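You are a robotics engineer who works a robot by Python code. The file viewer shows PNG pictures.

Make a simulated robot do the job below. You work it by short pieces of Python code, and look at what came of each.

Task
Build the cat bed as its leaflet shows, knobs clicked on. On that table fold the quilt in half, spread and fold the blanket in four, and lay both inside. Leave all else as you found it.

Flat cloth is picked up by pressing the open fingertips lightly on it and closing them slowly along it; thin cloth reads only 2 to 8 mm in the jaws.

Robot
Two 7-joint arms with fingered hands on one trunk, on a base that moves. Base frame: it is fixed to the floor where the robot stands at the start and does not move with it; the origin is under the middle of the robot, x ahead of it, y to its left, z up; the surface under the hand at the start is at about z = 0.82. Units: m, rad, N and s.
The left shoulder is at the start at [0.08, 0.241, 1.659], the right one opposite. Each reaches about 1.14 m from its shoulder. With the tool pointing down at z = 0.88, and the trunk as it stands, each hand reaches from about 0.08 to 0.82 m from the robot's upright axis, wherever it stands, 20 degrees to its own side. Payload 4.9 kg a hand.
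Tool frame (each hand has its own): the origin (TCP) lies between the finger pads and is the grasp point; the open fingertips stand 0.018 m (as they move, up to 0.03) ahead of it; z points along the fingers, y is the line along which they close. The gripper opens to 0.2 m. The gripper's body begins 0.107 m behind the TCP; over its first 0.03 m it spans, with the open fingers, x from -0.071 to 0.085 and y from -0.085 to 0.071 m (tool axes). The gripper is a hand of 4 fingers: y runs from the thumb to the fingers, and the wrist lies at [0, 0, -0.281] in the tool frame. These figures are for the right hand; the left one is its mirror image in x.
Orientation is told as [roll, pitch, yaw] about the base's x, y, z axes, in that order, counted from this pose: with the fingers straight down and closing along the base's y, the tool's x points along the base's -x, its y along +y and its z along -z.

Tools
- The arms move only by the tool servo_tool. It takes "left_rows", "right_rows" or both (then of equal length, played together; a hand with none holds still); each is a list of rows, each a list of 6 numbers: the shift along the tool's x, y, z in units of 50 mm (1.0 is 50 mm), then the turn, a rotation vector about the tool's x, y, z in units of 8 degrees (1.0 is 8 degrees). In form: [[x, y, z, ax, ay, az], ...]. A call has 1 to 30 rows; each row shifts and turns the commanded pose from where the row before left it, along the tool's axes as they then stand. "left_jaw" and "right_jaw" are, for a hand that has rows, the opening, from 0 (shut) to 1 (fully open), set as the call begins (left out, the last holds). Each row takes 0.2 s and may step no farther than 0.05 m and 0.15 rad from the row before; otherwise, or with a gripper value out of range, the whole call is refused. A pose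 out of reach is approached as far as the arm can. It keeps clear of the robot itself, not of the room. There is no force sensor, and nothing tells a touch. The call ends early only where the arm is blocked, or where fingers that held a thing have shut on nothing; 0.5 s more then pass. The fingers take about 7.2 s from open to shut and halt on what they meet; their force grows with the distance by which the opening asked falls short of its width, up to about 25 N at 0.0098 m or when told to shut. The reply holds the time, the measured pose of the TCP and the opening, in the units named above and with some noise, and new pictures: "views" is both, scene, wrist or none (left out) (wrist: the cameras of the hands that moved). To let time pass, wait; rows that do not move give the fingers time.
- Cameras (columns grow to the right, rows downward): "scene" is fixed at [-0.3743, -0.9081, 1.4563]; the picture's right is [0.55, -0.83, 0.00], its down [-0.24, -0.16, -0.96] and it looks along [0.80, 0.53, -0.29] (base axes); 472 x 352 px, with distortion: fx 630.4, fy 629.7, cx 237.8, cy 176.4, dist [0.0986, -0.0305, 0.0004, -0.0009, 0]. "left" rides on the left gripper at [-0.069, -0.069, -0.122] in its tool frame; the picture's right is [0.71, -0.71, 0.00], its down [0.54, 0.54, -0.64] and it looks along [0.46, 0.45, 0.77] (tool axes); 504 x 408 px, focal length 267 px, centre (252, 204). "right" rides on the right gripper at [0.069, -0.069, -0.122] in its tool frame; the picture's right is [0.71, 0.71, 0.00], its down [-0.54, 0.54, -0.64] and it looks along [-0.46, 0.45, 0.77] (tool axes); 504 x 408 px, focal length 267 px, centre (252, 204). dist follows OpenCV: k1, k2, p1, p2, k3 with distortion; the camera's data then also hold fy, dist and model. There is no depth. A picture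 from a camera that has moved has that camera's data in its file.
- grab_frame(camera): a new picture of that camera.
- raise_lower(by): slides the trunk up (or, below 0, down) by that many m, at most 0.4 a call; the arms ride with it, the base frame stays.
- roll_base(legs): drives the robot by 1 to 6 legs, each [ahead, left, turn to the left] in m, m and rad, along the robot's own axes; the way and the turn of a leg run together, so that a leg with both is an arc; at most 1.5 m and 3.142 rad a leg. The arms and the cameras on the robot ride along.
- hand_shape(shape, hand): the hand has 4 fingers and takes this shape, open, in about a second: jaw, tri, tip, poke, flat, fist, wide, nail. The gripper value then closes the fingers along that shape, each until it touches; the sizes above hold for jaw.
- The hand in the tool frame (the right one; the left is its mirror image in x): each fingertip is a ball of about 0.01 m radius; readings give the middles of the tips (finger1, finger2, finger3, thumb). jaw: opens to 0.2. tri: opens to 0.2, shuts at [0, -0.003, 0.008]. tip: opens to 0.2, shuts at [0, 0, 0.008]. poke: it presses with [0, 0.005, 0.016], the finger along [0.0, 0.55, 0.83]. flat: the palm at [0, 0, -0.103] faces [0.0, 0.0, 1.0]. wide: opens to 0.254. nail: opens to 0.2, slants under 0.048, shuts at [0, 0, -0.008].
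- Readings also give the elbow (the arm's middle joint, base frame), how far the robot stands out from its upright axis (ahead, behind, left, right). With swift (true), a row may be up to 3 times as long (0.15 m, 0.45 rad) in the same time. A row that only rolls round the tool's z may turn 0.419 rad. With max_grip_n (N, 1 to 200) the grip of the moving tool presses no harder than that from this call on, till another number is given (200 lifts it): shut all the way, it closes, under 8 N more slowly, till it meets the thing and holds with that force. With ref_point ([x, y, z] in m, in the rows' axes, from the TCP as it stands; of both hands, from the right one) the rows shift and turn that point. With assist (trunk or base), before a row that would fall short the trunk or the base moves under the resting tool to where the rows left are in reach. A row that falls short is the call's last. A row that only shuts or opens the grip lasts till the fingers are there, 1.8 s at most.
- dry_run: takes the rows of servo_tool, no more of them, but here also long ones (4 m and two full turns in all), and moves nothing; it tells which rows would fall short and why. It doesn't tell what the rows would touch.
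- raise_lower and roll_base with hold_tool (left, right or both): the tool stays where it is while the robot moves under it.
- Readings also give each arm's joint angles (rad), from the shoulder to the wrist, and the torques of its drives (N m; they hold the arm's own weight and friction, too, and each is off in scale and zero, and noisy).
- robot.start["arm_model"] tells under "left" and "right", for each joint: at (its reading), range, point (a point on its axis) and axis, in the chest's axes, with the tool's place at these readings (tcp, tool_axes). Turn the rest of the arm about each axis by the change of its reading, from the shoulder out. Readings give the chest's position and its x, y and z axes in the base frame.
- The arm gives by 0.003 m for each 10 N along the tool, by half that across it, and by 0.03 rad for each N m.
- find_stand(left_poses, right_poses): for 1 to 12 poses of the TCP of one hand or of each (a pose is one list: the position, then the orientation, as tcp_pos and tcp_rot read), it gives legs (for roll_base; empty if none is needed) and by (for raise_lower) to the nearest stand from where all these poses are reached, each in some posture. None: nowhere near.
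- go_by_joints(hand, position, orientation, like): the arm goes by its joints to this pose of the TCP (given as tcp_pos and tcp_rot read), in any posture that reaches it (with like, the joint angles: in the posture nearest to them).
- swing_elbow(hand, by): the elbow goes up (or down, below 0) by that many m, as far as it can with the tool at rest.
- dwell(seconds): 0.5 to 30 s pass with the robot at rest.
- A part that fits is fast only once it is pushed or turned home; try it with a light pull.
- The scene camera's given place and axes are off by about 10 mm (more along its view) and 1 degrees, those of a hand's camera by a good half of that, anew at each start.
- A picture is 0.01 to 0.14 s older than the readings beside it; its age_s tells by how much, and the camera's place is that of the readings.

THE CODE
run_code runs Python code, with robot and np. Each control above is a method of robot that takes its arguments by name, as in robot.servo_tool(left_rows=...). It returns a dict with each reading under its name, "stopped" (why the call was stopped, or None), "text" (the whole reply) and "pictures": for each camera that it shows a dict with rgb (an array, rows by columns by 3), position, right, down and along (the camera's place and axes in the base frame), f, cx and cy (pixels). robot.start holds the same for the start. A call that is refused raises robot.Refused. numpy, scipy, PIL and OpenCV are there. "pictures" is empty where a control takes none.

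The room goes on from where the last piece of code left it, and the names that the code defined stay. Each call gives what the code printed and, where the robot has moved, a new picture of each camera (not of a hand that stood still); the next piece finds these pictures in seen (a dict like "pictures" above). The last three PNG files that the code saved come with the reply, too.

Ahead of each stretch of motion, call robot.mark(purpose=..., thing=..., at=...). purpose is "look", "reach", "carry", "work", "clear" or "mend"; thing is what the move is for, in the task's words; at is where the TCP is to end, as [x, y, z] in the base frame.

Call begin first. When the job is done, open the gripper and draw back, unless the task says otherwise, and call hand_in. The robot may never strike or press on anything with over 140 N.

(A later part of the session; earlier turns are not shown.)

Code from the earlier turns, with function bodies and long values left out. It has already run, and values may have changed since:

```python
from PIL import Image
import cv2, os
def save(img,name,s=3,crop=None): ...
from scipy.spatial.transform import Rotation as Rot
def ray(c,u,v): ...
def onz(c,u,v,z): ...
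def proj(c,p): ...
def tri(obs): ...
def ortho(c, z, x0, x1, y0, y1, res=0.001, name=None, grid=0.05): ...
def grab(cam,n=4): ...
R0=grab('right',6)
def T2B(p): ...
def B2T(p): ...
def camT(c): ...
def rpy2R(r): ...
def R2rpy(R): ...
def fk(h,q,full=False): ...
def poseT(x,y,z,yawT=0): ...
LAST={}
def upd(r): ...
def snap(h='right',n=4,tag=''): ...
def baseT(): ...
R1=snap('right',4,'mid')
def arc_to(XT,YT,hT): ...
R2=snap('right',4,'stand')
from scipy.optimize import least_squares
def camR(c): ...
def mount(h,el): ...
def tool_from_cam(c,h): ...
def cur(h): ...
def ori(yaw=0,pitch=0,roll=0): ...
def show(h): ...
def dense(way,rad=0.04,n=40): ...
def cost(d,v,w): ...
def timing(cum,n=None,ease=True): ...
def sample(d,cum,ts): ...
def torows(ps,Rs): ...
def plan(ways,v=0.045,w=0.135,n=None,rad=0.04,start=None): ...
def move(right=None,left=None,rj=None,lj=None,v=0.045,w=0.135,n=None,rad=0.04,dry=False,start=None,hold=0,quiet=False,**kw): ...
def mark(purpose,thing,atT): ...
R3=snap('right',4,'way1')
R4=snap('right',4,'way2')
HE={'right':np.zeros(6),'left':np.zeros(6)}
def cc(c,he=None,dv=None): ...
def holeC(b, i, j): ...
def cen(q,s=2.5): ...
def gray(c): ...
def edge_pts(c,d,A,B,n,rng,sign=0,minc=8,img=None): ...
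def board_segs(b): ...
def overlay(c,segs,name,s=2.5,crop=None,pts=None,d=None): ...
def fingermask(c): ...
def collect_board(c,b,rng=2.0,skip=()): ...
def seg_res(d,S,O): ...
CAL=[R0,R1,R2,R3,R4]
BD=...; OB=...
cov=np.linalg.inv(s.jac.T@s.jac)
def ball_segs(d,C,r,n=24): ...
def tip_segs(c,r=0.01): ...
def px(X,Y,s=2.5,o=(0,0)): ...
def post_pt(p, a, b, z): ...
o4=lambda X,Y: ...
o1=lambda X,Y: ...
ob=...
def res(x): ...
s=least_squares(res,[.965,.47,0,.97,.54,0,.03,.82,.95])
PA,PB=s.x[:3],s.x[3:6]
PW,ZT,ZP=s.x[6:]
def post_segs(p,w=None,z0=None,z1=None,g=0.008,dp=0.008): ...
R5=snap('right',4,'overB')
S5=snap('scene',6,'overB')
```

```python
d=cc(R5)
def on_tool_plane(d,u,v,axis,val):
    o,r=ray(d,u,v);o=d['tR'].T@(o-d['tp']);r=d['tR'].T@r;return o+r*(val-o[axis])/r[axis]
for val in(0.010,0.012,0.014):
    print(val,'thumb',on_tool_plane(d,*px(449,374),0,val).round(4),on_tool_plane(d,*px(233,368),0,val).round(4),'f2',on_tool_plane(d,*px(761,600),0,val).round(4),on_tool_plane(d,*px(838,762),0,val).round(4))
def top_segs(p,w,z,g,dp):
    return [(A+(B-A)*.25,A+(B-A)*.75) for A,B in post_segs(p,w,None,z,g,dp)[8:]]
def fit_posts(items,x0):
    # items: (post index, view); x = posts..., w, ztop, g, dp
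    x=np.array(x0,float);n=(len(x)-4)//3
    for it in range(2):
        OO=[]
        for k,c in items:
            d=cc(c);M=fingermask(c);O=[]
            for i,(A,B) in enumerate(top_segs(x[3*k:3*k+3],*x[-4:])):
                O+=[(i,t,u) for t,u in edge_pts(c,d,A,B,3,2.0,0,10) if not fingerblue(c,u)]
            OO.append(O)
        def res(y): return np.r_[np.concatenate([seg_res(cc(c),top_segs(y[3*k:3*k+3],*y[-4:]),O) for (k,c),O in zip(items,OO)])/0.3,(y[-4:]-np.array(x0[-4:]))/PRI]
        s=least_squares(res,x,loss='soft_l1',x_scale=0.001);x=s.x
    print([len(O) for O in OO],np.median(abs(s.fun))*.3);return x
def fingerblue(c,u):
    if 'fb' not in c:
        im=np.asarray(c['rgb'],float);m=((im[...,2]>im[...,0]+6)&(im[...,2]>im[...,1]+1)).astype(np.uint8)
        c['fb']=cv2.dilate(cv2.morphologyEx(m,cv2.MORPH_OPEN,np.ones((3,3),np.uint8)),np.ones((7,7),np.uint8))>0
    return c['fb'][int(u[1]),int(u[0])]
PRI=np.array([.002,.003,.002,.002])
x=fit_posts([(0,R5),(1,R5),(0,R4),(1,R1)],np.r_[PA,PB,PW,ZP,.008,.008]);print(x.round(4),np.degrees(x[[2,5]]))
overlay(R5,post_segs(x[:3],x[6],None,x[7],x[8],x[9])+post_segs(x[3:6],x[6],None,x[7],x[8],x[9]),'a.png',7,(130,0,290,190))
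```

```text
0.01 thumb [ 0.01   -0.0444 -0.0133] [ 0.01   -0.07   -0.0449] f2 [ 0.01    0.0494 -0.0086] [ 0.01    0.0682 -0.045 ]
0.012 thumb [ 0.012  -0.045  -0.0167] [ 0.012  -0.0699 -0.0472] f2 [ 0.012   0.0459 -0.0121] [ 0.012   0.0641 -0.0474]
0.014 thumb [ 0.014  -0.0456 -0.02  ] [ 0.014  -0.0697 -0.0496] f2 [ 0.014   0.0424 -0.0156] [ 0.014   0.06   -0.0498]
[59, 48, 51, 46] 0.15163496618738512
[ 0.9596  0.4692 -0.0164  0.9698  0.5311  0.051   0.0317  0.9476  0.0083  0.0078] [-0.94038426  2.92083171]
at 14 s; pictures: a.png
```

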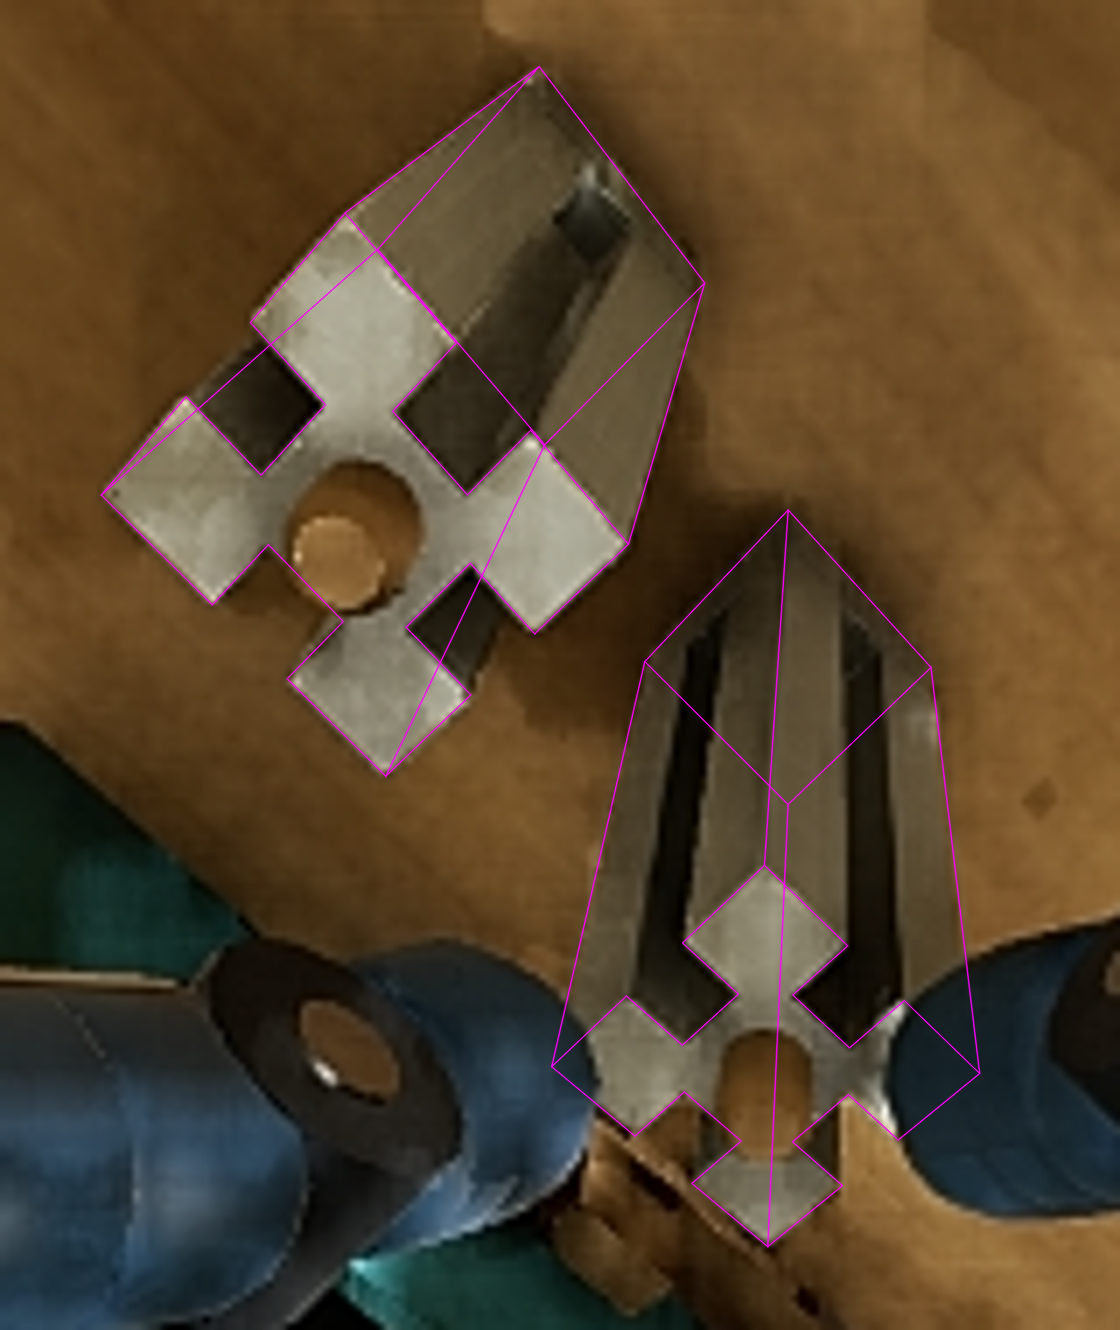

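```python
PA,PB=x[:3],x[3:6];PW,ZP,PG,PD=x[6:]
r=move(right=[([PB[0],PB[1]+0.0005,0.9485],ori(np.degrees(PB[2])))],rj=0.036,v=0.015)
print(LAST['right_fingertips'])
def grip(h,w,rows=1,**kw):
    r=upd(robot.servo_tool(**{h+'_rows':[[0.]*6]*rows,h+'_jaw':float(w/0.2)},**kw))
    print('grip',h,r[h+'_gripper_width'],r[h+'_fingertips'],r['stopped'],'t',r['t']);return r
c=snap('right',3,'atB')
overlay(c,post_segs(PA)+post_segs(PB)+tip_segs(c),'a.png',4,(100,0,400,260))
```

```text
right T [0.9693 0.5318 0.9487] rpy [-0.02  0.2   3.5 ] w 0.0367 q [1.813, 1.225, -2.253, 1.599, 1.121, -0.946, -0.358] elb [0.84 0.23 1.48]
   rows 5 err mm [-0.5  0.2  0.2] deg [-0.03  0.2   0.58] t 15.7
[[0.0298, 0.0001, 0.0074], [0.0, 0.0282, 0.0082], [-0.0278, 0.0003, 0.0073], [0.0006, -0.0283, 0.0079]]
at 16 s; pictures: scene, right, a.png
```

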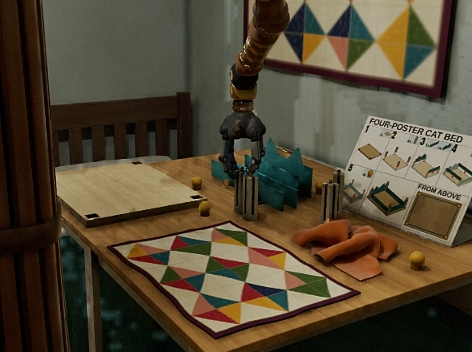

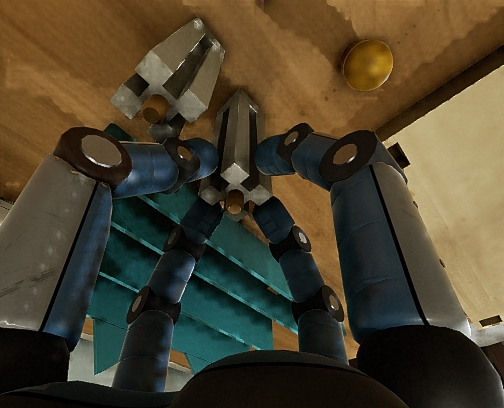

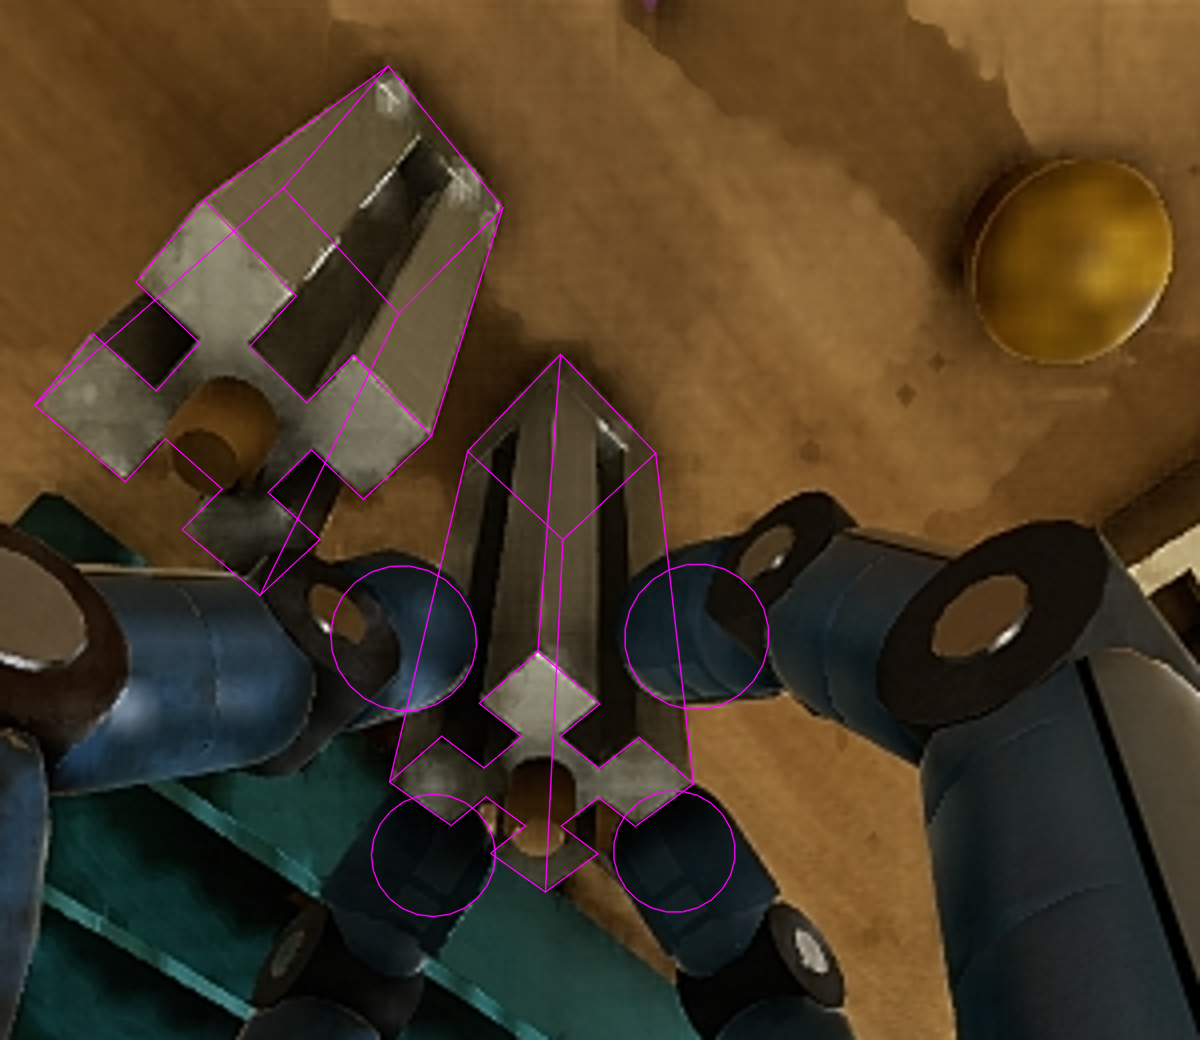

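```python
grip('right',0.0)
c=snap('right',3,'gripB');show('right')
i1=overlay(c,post_segs(PA)+post_segs(PB)+tip_segs(c),None,4,(150,60,330,260))
H={k:holeC(BD,*v) for k,v in dict(FR=(1,-1),NR=(-1,-1),FL=(1,1),NL=(-1,1)).items()};print(H)
mark('carry','post',[H['NR'][0],H['NR'][1],0.952])
p,R=cur('right')
r=move(right=[(p+[0,0.002,0.04],None)],v=0.02)
c2=snap('right',4,'liftB');print(LAST['right_fingertips'])
i2=overlay(c2,tip_segs(c2),None,4,(150,60,330,260))
Image.fromarray(np.hstack([i1,i2])).save('a.png')
```

```text
grip right 0.0285 [[0.0218, 0.0008, 0.0077], [-0.0002, 0.0211, 0.0075], [-0.0218, -0.0003, 0.0064], [0.0008, -0.0211, 0.0078]] None t 16.8
right T [0.9696 0.5319 0.9483] rpy [-0.04  0.24  2.99] w 0.0285 q [1.813, 1.223, -2.251, 1.595, 1.121, -0.948, -0.351] elb [0.83 0.23 1.48]
{'FR': array([0.88794132, 0.6612088 , 0.84141722]), 'NR': array([0.55772613, 0.6584151 , 0.84141722]), 'FL': array([0.88412985, 1.11172538, 0.84141722]), 'NL': array([0.55391466, 1.10893169, 0.84141722])}
right T [0.9697 0.5341 0.9888] rpy [-0.02  0.17  3.01] w 0.0285 q [1.836, 1.279, -2.222, 1.684, 1.138, -0.995, -0.326] elb [0.84 0.22 1.51]
   rows 4 err mm [0.1 0.2 0.5] deg [ 0.02 -0.07  0.02] t 17.9
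[[0.0218, 0.0008, 0.0077], [-0.0002, 0.0211, 0.0075], [-0.0218, -0.0003, 0.0064], [0.0008, -0.0211, 0.0078]]
at 18 s; pictures: scene, right, a.png
```

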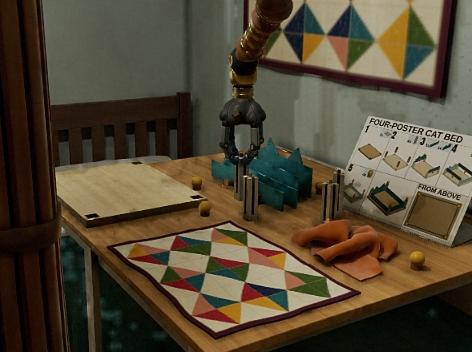

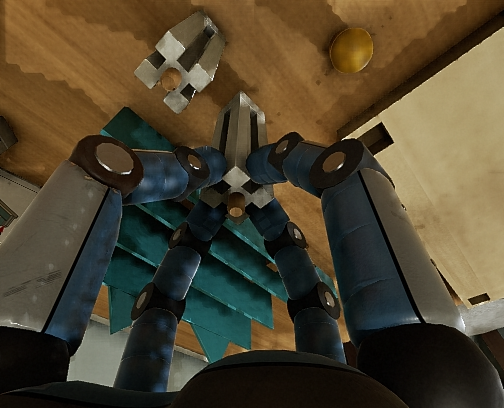

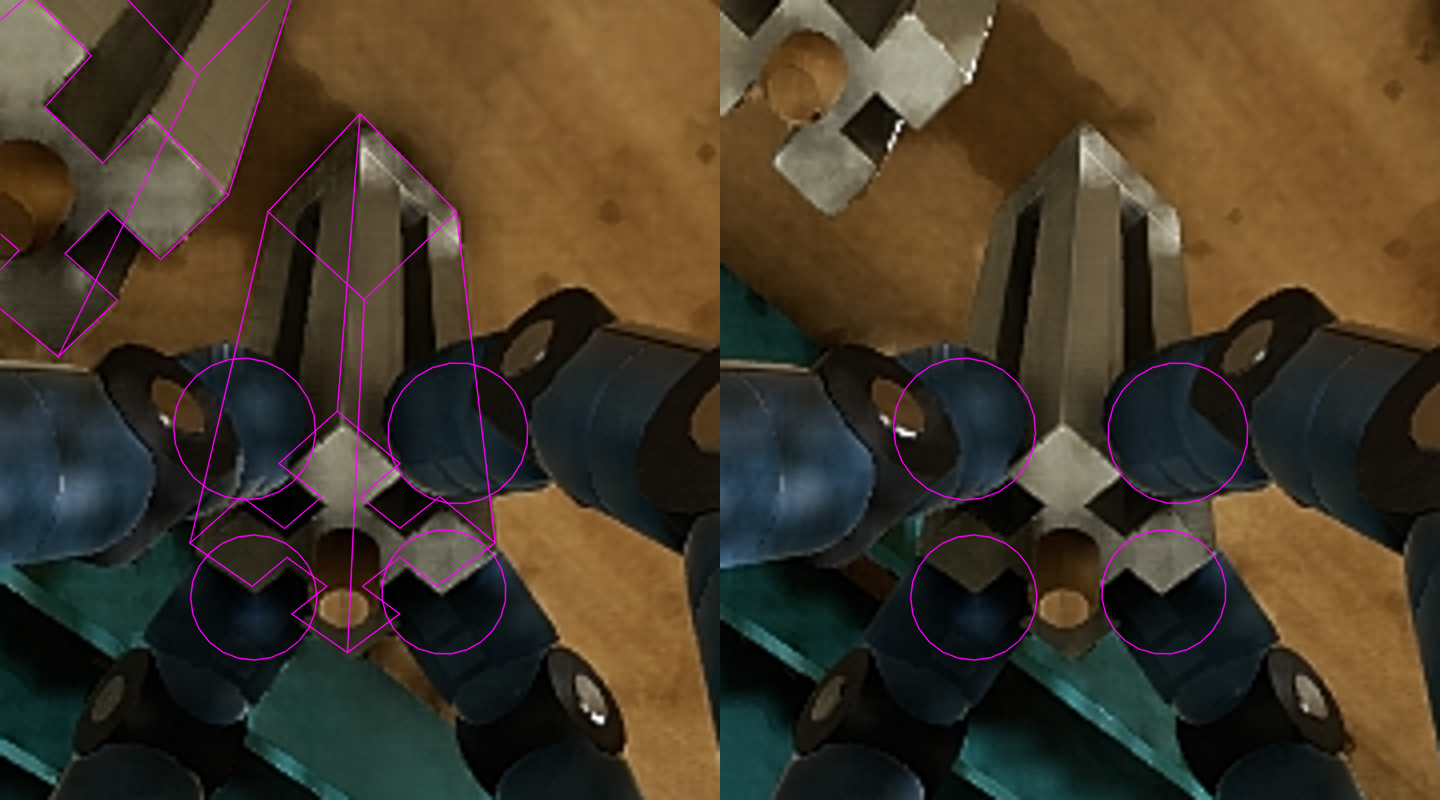

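```python
PH=ZP-ZT
def held_segs(q,w=None):
    "post in the tool frame: q = top centre xyz, rotvec; post z down like the tool's"
    w=w or PW;h=w/2;R=Rot.from_rotvec(q[3:6]).as_matrix();f=lambda a,b,z:q[:3]+R@np.array([a,b,z]);S=[];g=PG/2
    # bottom edges and silhouettes facing the camera (+x,-y)
    S+=[(f(h,-h*.8,PH),f(h,h*.8,PH)),(f(-h*.8,-h,PH),f(h*.8,-h,PH)),(f(h,h,.055),f(h,h,PH-.006)),(f(-h,-h,.055),f(-h,-h,PH-.006))]
    S+=[(f(h,-g,.035),f(h,-g,PH-.03)),(f(h,g,.045),f(h,g,PH-.03)),(f(g,-h,.035),f(g,-h,PH-.03)),(f(-g,-h,.045),f(-g,-h,PH-.03))]
    P=[]
    for k in range(4):
        c_,s_=np.cos(k*np.pi/2),np.sin(k*np.pi/2)
        P+=[f(a*c_-b*s_,a*s_+b*c_,0) for a,b in[(h,-h),(h,-g),(h-PD,-g),(h-PD,g),(h,g)]]
    for i in(0,1,2,3,4,19,18,17,16,15,14):
        A,B=P[i],P[(i+1)%20];S.append((A+(B-A)*.2,A+(B-A)*.8))
    return S
def toolcam(c):
    d=cc(c);e=dict(d);e['position']=d['tR'].T@(d['position']-d['tp'])
    for k in('right','down','along'): e[k]=d['tR'].T@d[k]
    return e
def fit_held(cs,q0,rngs=(4,2,1.5)):
    q=np.array(q0,float)
    for rng in rngs:
        OO=[]
        for c in cs:
            d=toolcam(c);O=[]
            for i,(A,B) in enumerate(held_segs(q)):
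                O+=[(i,t,u) for t,u in edge_pts(c,d,A,B,10 if i<8 else 4,rng if i<4 or i>7 else min(rng,2),0,4) if not fingerblue(c,u)]
            OO.append((d,O))
        s=least_squares(lambda y:np.r_[np.concatenate([seg_res(d,held_segs(y),O) for d,O in OO])/0.3,(y-q0)/[.003,.003,.001,.05,.05,.03]],q,loss='cauchy',x_scale=0.001);q=s.x
    foot=q[:3]+Rot.from_rotvec(q[3:]).apply([0,0,PH])
    print('held top',(q[:3]*1000).round(2),'rot deg',np.degrees(q[3:]).round(2),'foot',(foot*1000).round(2),'n',[len(O) for d,O in OO],'res',round(np.median(abs(s.fun))*.3,2))
    return q,OO
q,OO=fit_held([c2],[0,0,0.0007,0,0,0])
i1=overlay(c2,held_segs(q),None,6,(180,80,300,240),[o[2] for o in OO[0][1]],toolcam(c2))
way=[([0.955,0.54,1.025],None),([0.60,0.645,1.01],ori(0.5)),([H['NR'][0],H['NR'][1],0.978],ori(0.5))]
r=move(right=way,dry=True)
if 'every row' in r['text']:
    move(right=way)
    c3=snap('right',6,'overNR')
    i2=overlay(c3,[],None,6,(180,50,300,210))
    Image.fromarray(np.hstack([i1,i2])).save('a.png')
else: Image.fromarray(i1).save('a.png')
```

```text
held top [-1.12  0.98  0.81] rot deg [0.09 0.11 0.1 ] foot [ -0.87   0.77 127.66] n [103] res 0.15
12 rows: every row is in reach
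right fingertips at the last pose, as now bent (base frame): [[0.751, 0.393, 0.969], [0.78, 0.404, 0.97], [0.792, 0.376, 0.97], [0.763, 0.365, 0.97]]
right T [0.557  0.657  0.9772] rpy [ 0.14 -0.05  0.77] w 0.0285 q [1.543, 0.946, -2.524, 2.196, 0.496, -1.375, 0.733] elb [0.81 0.35 1.37]
   rows 12 err mm [-0.7 -1.4 -0.8] deg [ 0.14 -0.05  0.27] t 20.9
at 21 s; pictures: scene, right, a.png
```

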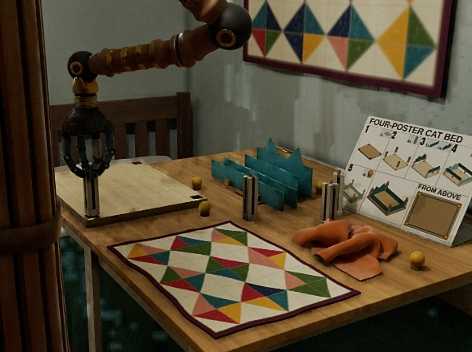

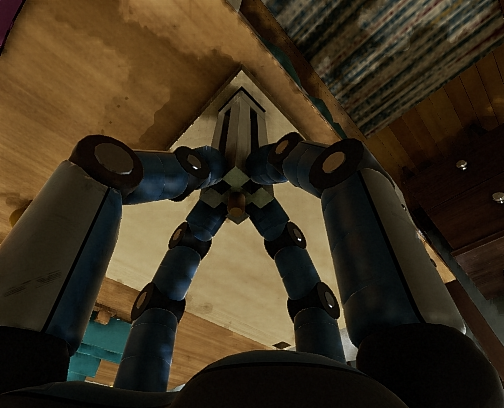

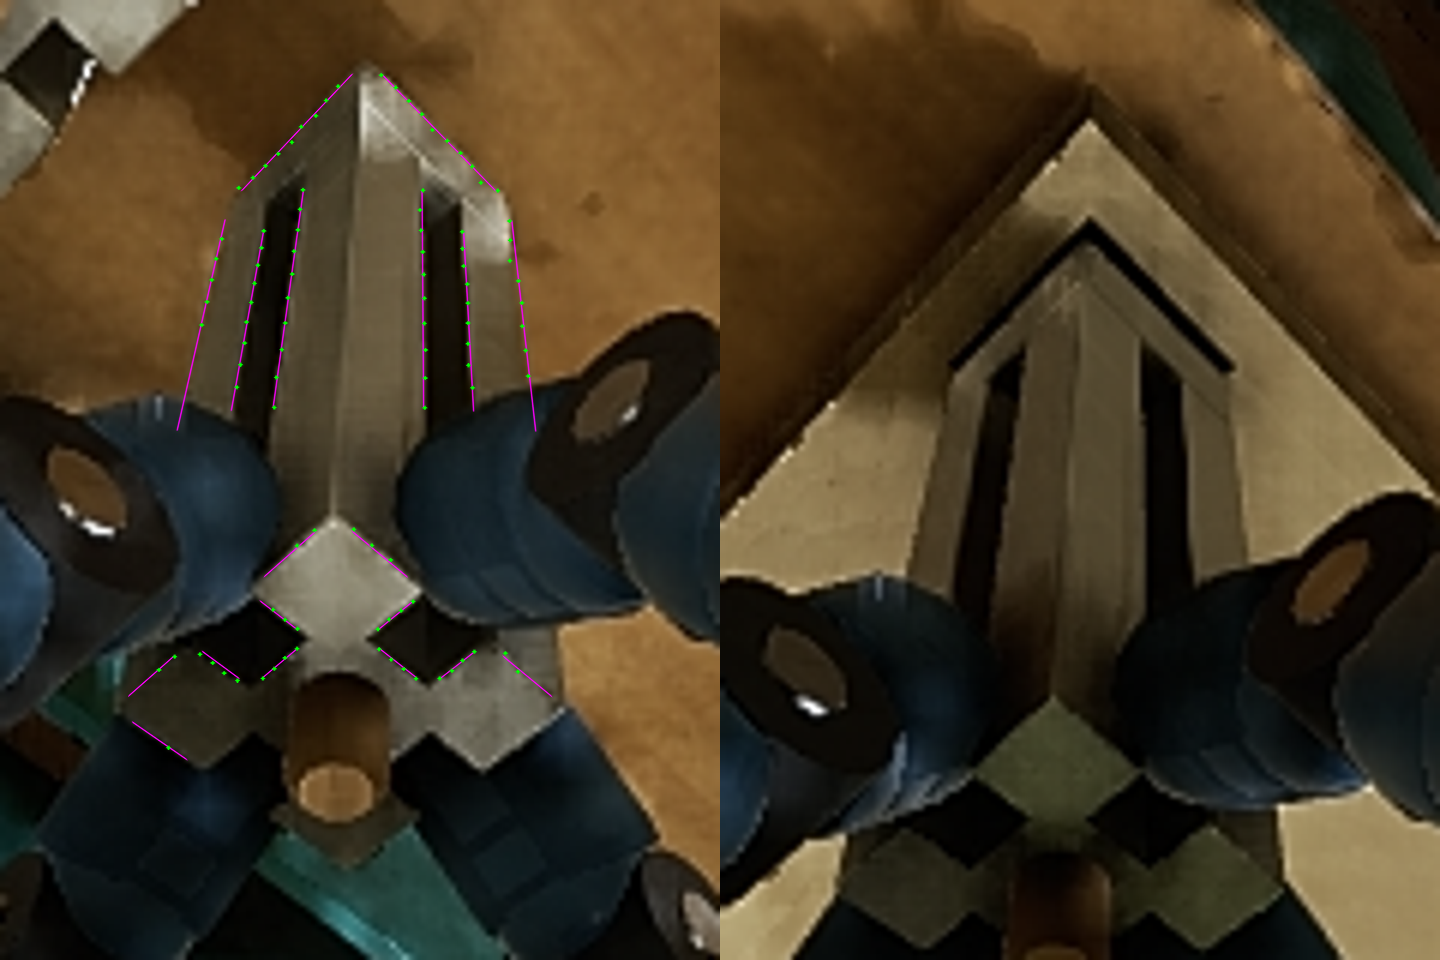

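```python
def hole_segs(hx,hy,hyaw,ij):
    z=BD[3];h=BD[6]/2;f=lambda a,b:post_pt((hx,hy,hyaw),a,b,z)
    S=[(f(-h,-h*.8),f(-h,h*.75)),(f(-h*.8,-h),f(h*.75,-h))];m=h+BD[7];i,j=ij
    S+=[(f(i*m,j*m*.8),f(i*m,-j*.03)),(f(i*m*.8,j*m),f(-i*.03,j*m))]
    return S
IJ=dict(FR=(1,-1),NR=(-1,-1),FL=(1,1),NL=(-1,1))
def fit_hole(c,name,use=(0,1),rng=1.5):
    d=cc(c);y=np.r_[H[name][:2],BD[2]];y0=y.copy()
    for it in range(2):
        O=[]
        for i,(A,B) in enumerate(hole_segs(*y,IJ[name])):
            if i in use:
                sg=0
                if i<2:
                    u=proj(d,np.array([A,B]));tg=u[1]-u[0];nr=np.array([-tg[1],tg[0]]);sg=-1 if nr@(proj(d,np.r_[y[:2],BD[3]])-u[0])>0 else 1
                O+=[(i,t,u) for t,u in edge_pts(c,d,A,B,14,rng+1-it,sg,4) if not fingerblue(c,u)]
        s=least_squares(lambda z:np.r_[seg_res(d,hole_segs(*z,IJ[name]),O)/.3,(z-y0)/[.003,.003,.005]],y,loss='cauchy',x_scale=.001);y=s.x
    print('hole',y.round(4),'vs model mm',((y-y0)*1000).round(2),'n',len(O),'res',np.median(abs(s.fun))*.3)
    return y,O
def foot_T(c,q):
    d=cc(c);R=d['tR']@Rot.from_rotvec(q[3:]).as_matrix();return d['tp']+d['tR']@q[:3]+R@[0,0,PH],R
def align(c,name,q0,png='a.png',use=(0,1)):
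    q,OO=fit_held([c],q0,(2,1.2,1.2));y,O=fit_hole(c,name,use)
    f,R=foot_T(c,q);print('foot',f.round(4),'rpy',np.degrees(R2rpy(R)).round(2),'foot-hole mm',((f-np.r_[y[:2],BD[3]])*1000).round(2))
    i1=overlay(c,held_segs(q),None,7,(190,55,290,225),[o[2] for o in OO[0][1]],toolcam(c));i2=overlay(c,hole_segs(*y,IJ[name]),None,7,(190,55,290,225),[o[2] for o in O])
    Image.fromarray(np.hstack([i1,i2])).save(png);return q,y
q3,y3=align(c3,'NR',q)
fit_hole(c3,'NR',(2,3));
```

```text
held top [-1.22  1.05  0.81] rot deg [0.25 0.27 0.12] foot [ -0.62   0.51 127.66] n [117] res 0.14
hole [0.5576 0.6578 0.0076] vs model mm [-0.11 -0.57 -0.82] n 28 res 0.053821370788046705
foot [0.5578 0.6578 0.8496] rpy [-0.11  0.21  0.65] foot-hole mm [ 0.14 -0.05  8.15]
hole [0.5579 0.6584 0.0087] vs model mm [0.13 0.03 0.19] n 28 res 0.032877007389745694
at 21 s; pictures: a.png
```

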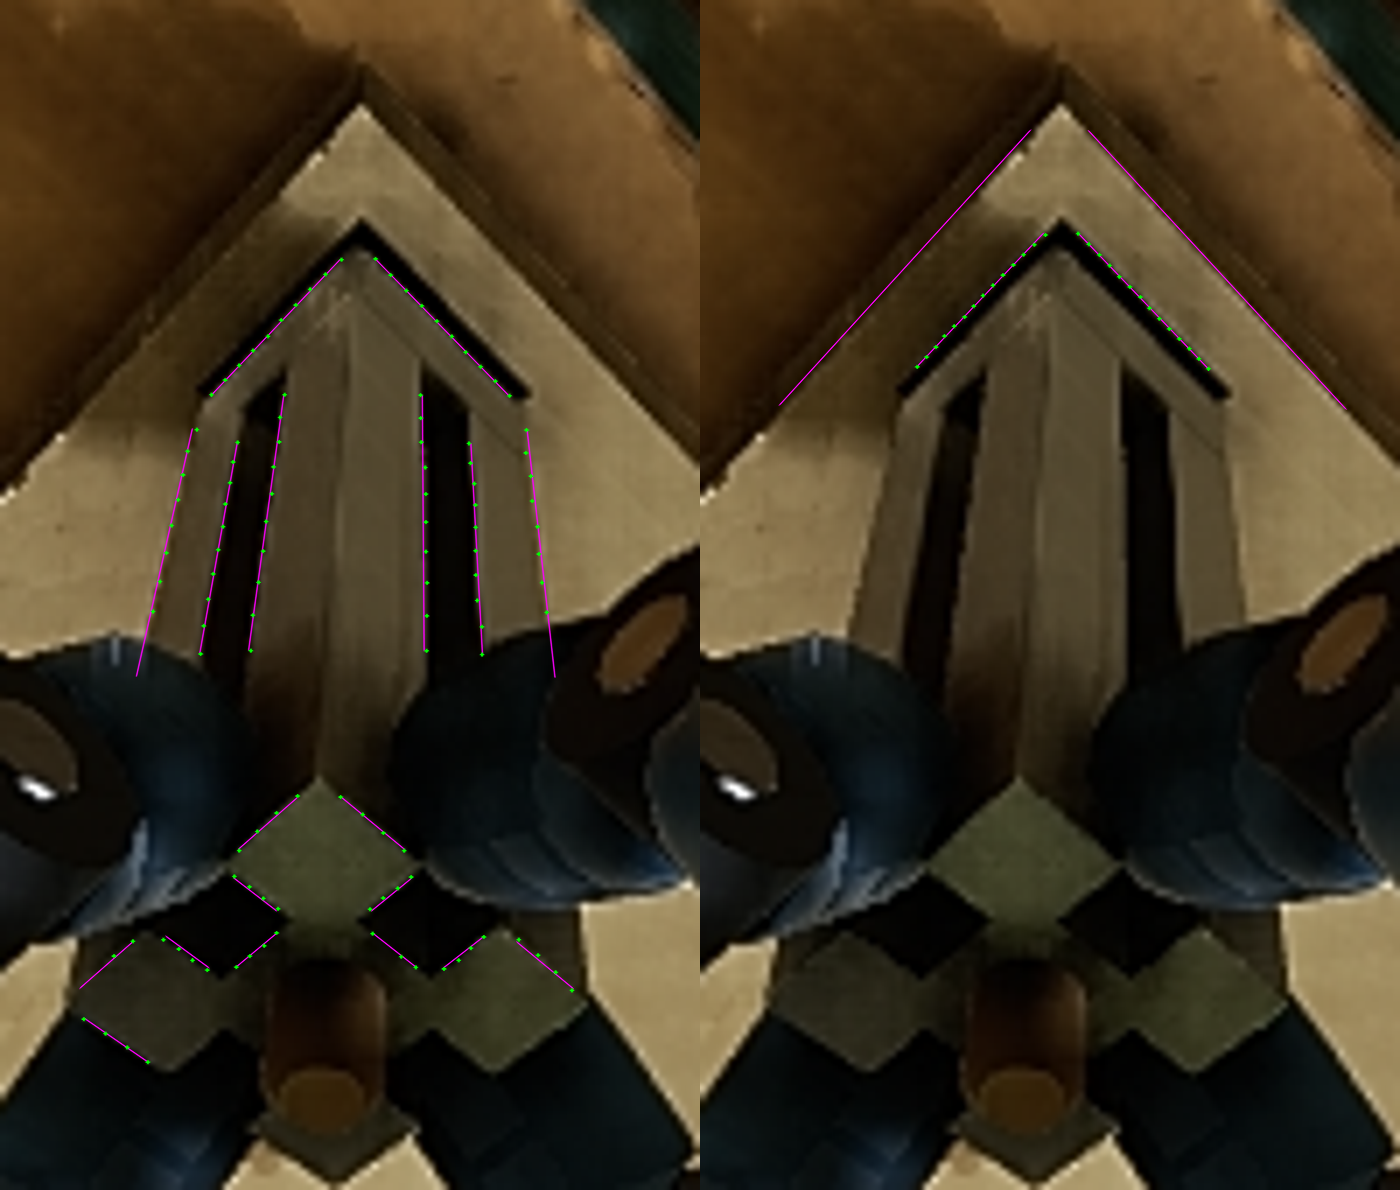

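```python
p,R=cur('right')
mark('work','post',p-[0,0,0.024])
tq0=LAST['right_joint torques']
r=move(right=[(p+[-0.0001,0.0002,-0.014],None)],v=0.004)
c4=snap('right',4,'inNR');print(tq0,LAST['right_joint torques'],LAST['right_fingertips'])
save(c4['rgb'],'a.png',7,(180,55,300,225))
```

```text
right T [0.5572 0.6569 0.9634] rpy [ 0.13 -0.    0.81] w 0.0285 q [1.541, 0.937, -2.534, 2.162, 0.485, -1.347, 0.73] elb [0.81 0.35 1.37]
   rows 5 err mm [ 0.3 -0.2  0.1] deg [-0.01  0.05  0.04] t 22.0
[-0.32, 16.47, 7.41, 11.58, 0.29, -0.16, -0.21] [-0.12, 15.79, 7.41, 10.95, 0.27, -0.28, -0.21] [[0.0218, 0.0008, 0.0077], [-0.0002, 0.0211, 0.0075], [-0.0218, -0.0003, 0.0064], [0.0008, -0.0211, 0.0078]]
at 22 s; pictures: scene, right, a.png
```

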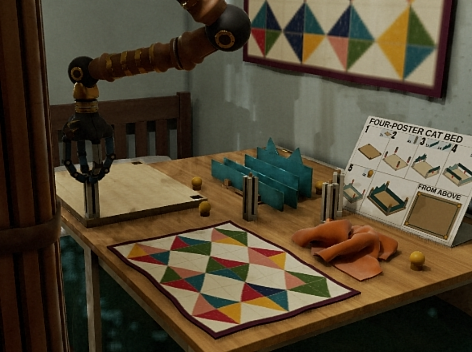

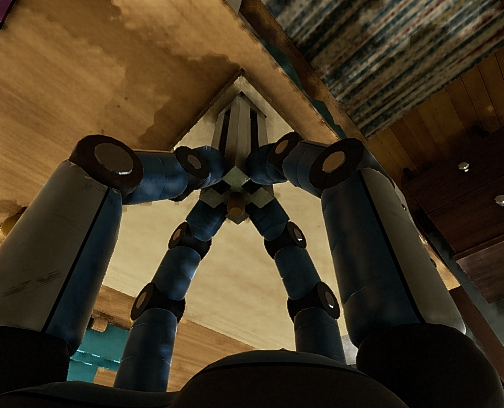

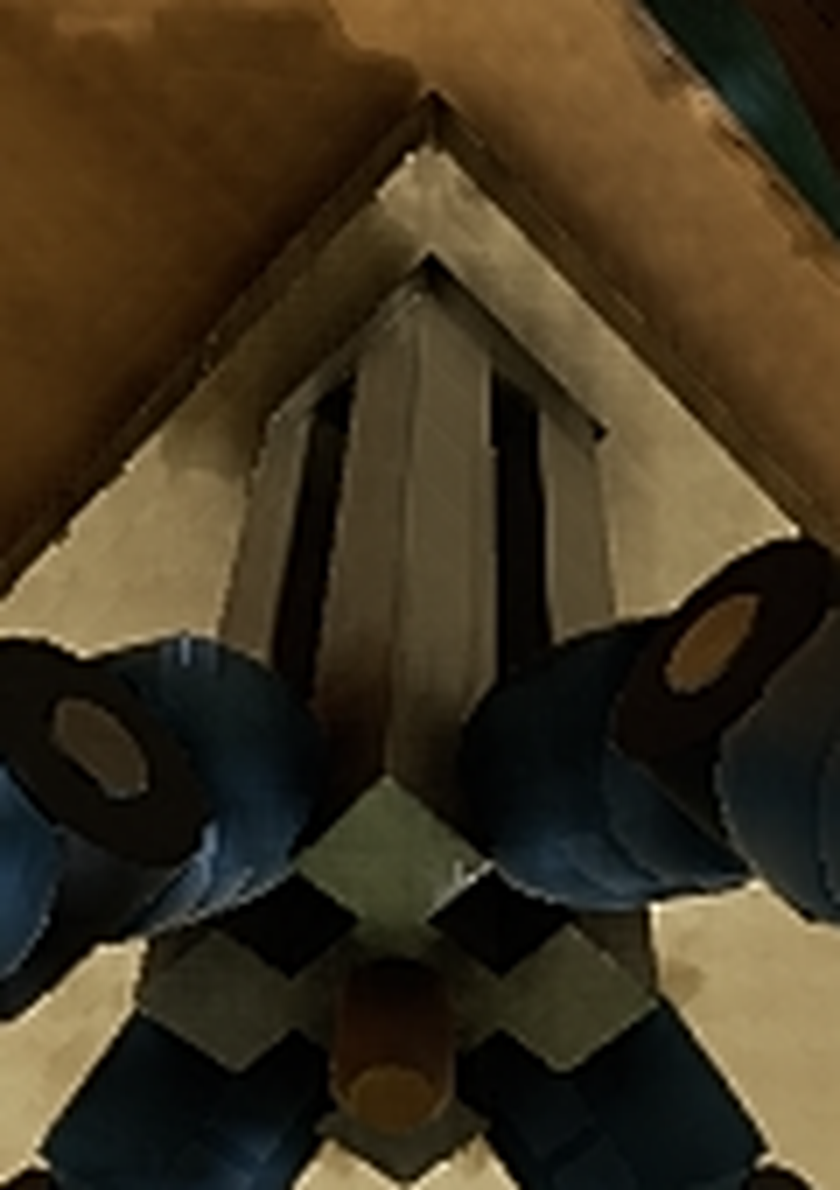

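```python
def force(h,tq_ref):
    "rough outer force on the tool (table frame) from the change of the drive torques"
    p,R,pts,axs=fk(h,LAST[h+'_joint angles'],True);J=np.cross(axs,p-pts)
    dt=np.array(LAST[h+'_joint torques'])-tq_ref
    F=-np.linalg.lstsq(J[:6],dt[:6],rcond=None)[0];return B2T(np.array(LAST['chest axes']).T@F).round(1)
p,R=cur('right');tq0=np.array(LAST['right_joint torques'])
r=move(right=[(p+[0,0,-0.017],None)],v=0.005)
c5=snap('right',4,'seatNR');print(force('right',tq0),LAST['right_fingertips'])
q5,OO=fit_held([c5],q3,(2,1.2));print(foot_T(c5,q5)[0])
save(c5['rgb'],'a.png',7,(180,55,300,225))
```

```text
right T [0.5572 0.6577 0.9511] rpy [ 0.22 -0.02  0.82] w 0.0289 q [1.538, 0.927, -2.543, 2.129, 0.478, -1.325, 0.724] elb [0.8  0.35 1.36]
   rows 5 err mm [-0.   0.7  4.7] deg [ 0.08 -0.01  0.02] t 23.4
[ 0.4  0.5 12. ] [[0.0202, 0.0003, 0.0067], [-0.0002, 0.0211, 0.0075], [-0.0218, -0.0003, 0.0064], [0.0008, -0.0211, 0.0078]]
held top [-1.04  0.98 -0.16] rot deg [0.46 0.15 0.03] foot [ -0.71  -0.04 126.69] n [108] res 0.14
[0.55794708 0.65812811 0.82438497]
at 23 s; pictures: scene, right, a.png
```

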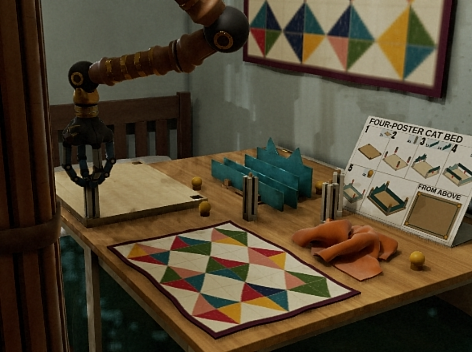

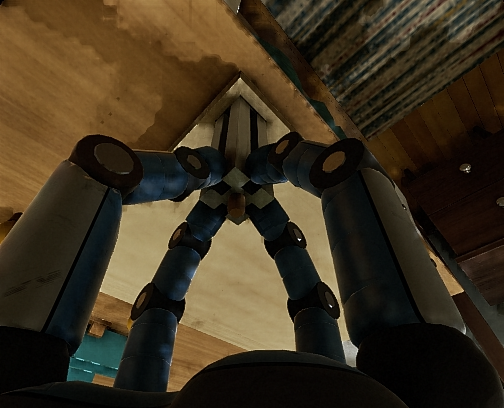

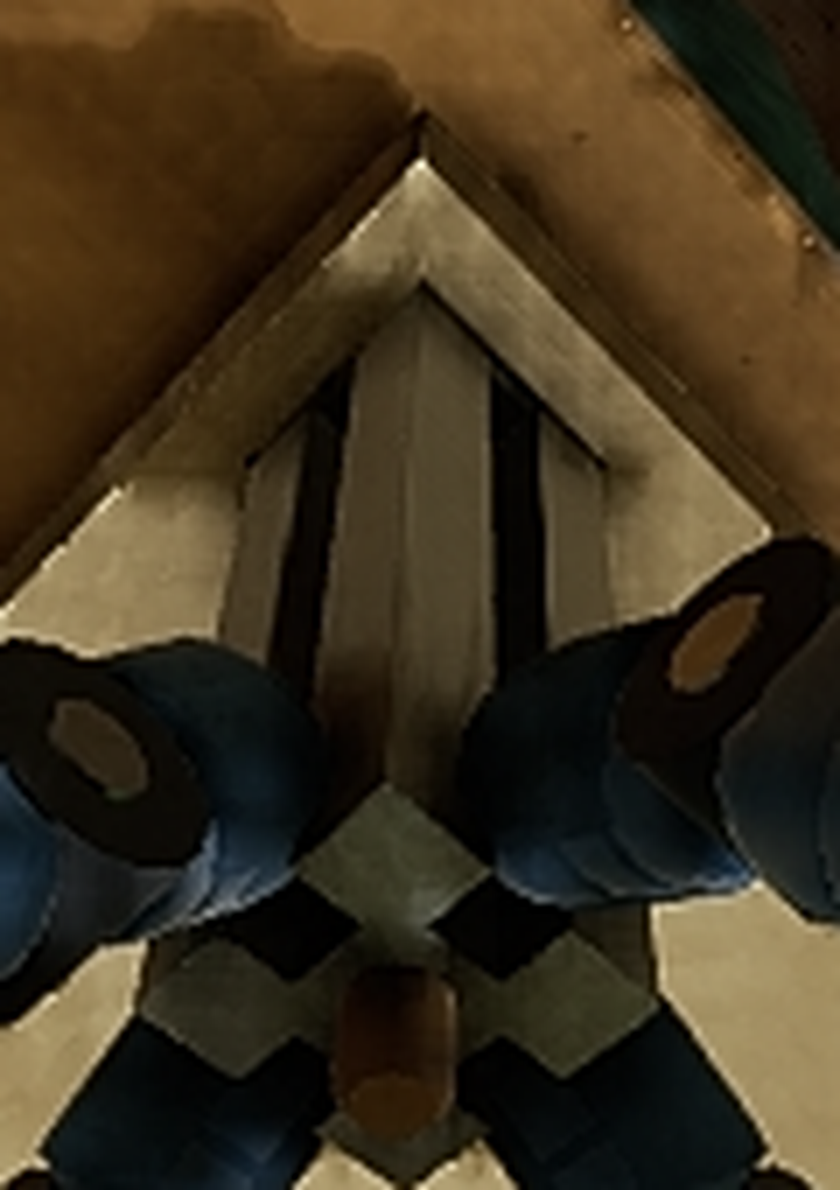

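```python
def rel(h,dT,n=1,hold=0,jaw=None,**kw):
    "shift the commanded pose by dT (table frame)"
    p,R=cur(h);row=list(map(float,np.r_[R.T@np.array(dT)/0.05/n,0,0,0]));a={h+'_rows':[row]*n+[[0.]*6]*hold}
    if jaw is not None: a[h+'_jaw']=float(jaw/0.2)
    r=upd(robot.servo_tool(**a,**kw));p2,R2_=cur(h);print('rel',p2.round(4),'moved mm',((p2-p)*1000).round(1),'w',r[h+'_gripper_width'],r['stopped']);return r
rel('right',[0,0,-0.004],2);print(force('right',tq0))
c=snap('right',3);q6,_=fit_held([c],q5,(3,1.2));print(foot_T(c,q6)[0])
rel('right',[0,0,0.0115],3);print(force('right',tq0))
c=snap('right',3);q6,_=fit_held([c],q6,(3,1.2));print(foot_T(c,q6)[0])
save(c['rgb'],'a.png',7,(180,55,300,225))
```

```text
rel [0.5571 0.6578 0.9505] moved mm [-0.1  0.1 -0.5] w 0.0293 None
[ 3.5 -3.  26.5]
held top [-1.05  1.02 -0.5 ] rot deg [ 0.66  0.41 -0.23] foot [ -0.15  -0.45 126.34] n [99] res 0.12
[0.55743439 0.65795518 0.82419332]
rel [0.5576 0.6565 0.9537] moved mm [ 0.5 -1.2  3.1] w 0.0293 None
[-0.4  0.   0. ]
held top [-0.87  0.77 -0.25] rot deg [-0.01  0.24  0.13] foot [ -0.34   0.79 126.6 ] n [100] res 0.16
[0.55801667 0.6577135  0.8270571 ]
at 25 s; pictures: scene, a.png
```

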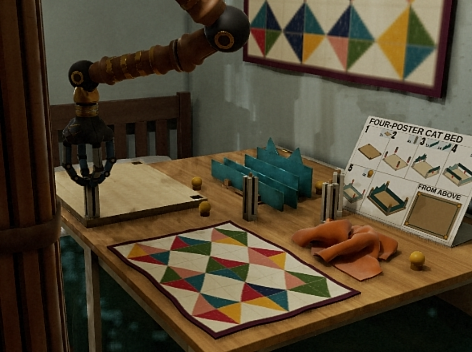

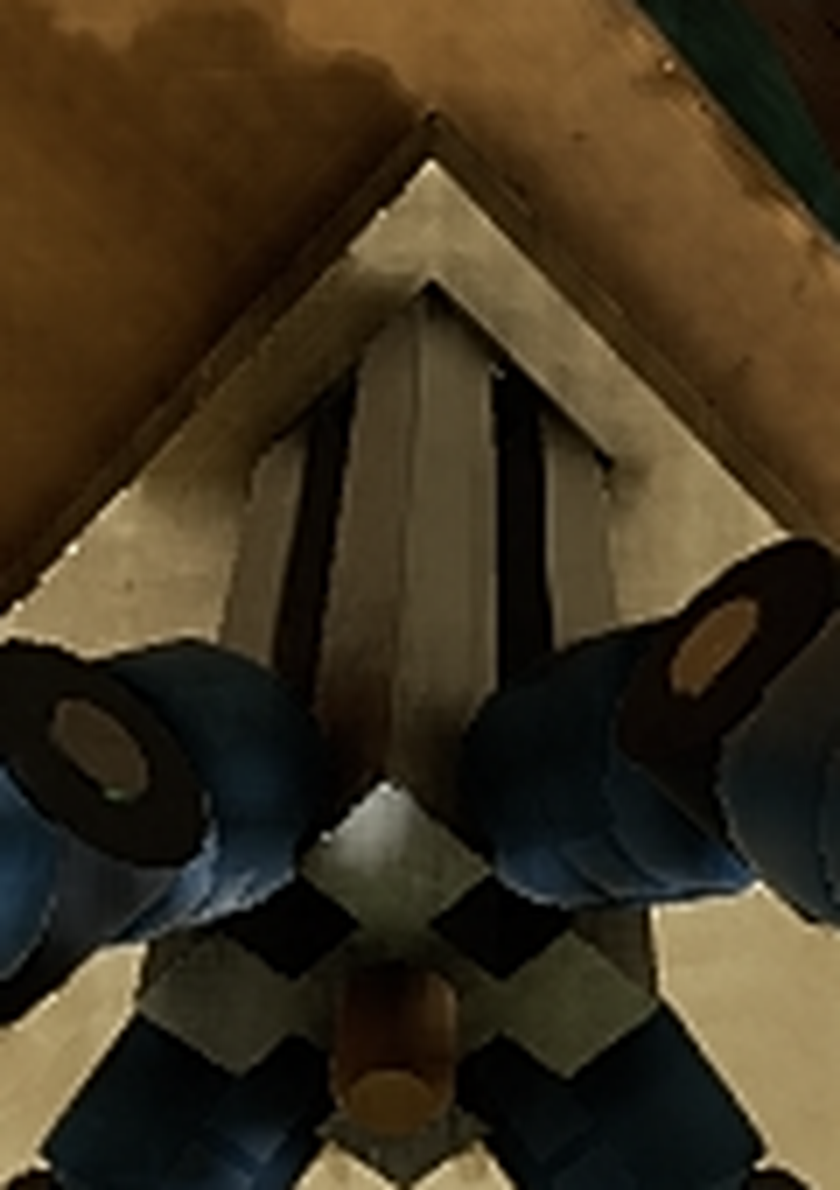

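```python
rel('right',[0,0,-0.0038],1)
mark('clear','post',[0.557,0.657,1.0])
grip('right',0.046)
mark('reach','post',[PA[0],PA[1],0.942])
p,R=cur('right');RA=ori(np.degrees(PA[2]))
r=move(right=[([p[0],p[1],1.01],None),([PA[0],PA[1],1.01],RA),([PA[0],PA[1],0.9425],RA)],rad=0.025)
c=snap('right',4,'atA')
overlay(c,post_segs(PA)+tip_segs(c),'a.png',3)
```

```text
rel [0.5574 0.657  0.9514] moved mm [-0.2  0.5 -2.2] w 0.0293 None
grip right 0.0468 [[0.0315, 0.0, 0.0079], [0.0, 0.0326, 0.007], [-0.0323, 0.0002, 0.0071], [-0.0001, -0.0325, 0.0074]] None t 26.5
right T [0.9592 0.4691 0.9434] rpy [-0.2  -0.05 -1.14] w 0.046 q [1.728, 1.422, -2.527, 1.637, 1.225, -0.649, -0.171] elb [0.87 0.24 1.56]
   rows 15 err mm [-0.3 -0.1  0.9] deg [-0.2  -0.05 -0.2 ] t 30.5
at 31 s; pictures: scene, right, a.png
```

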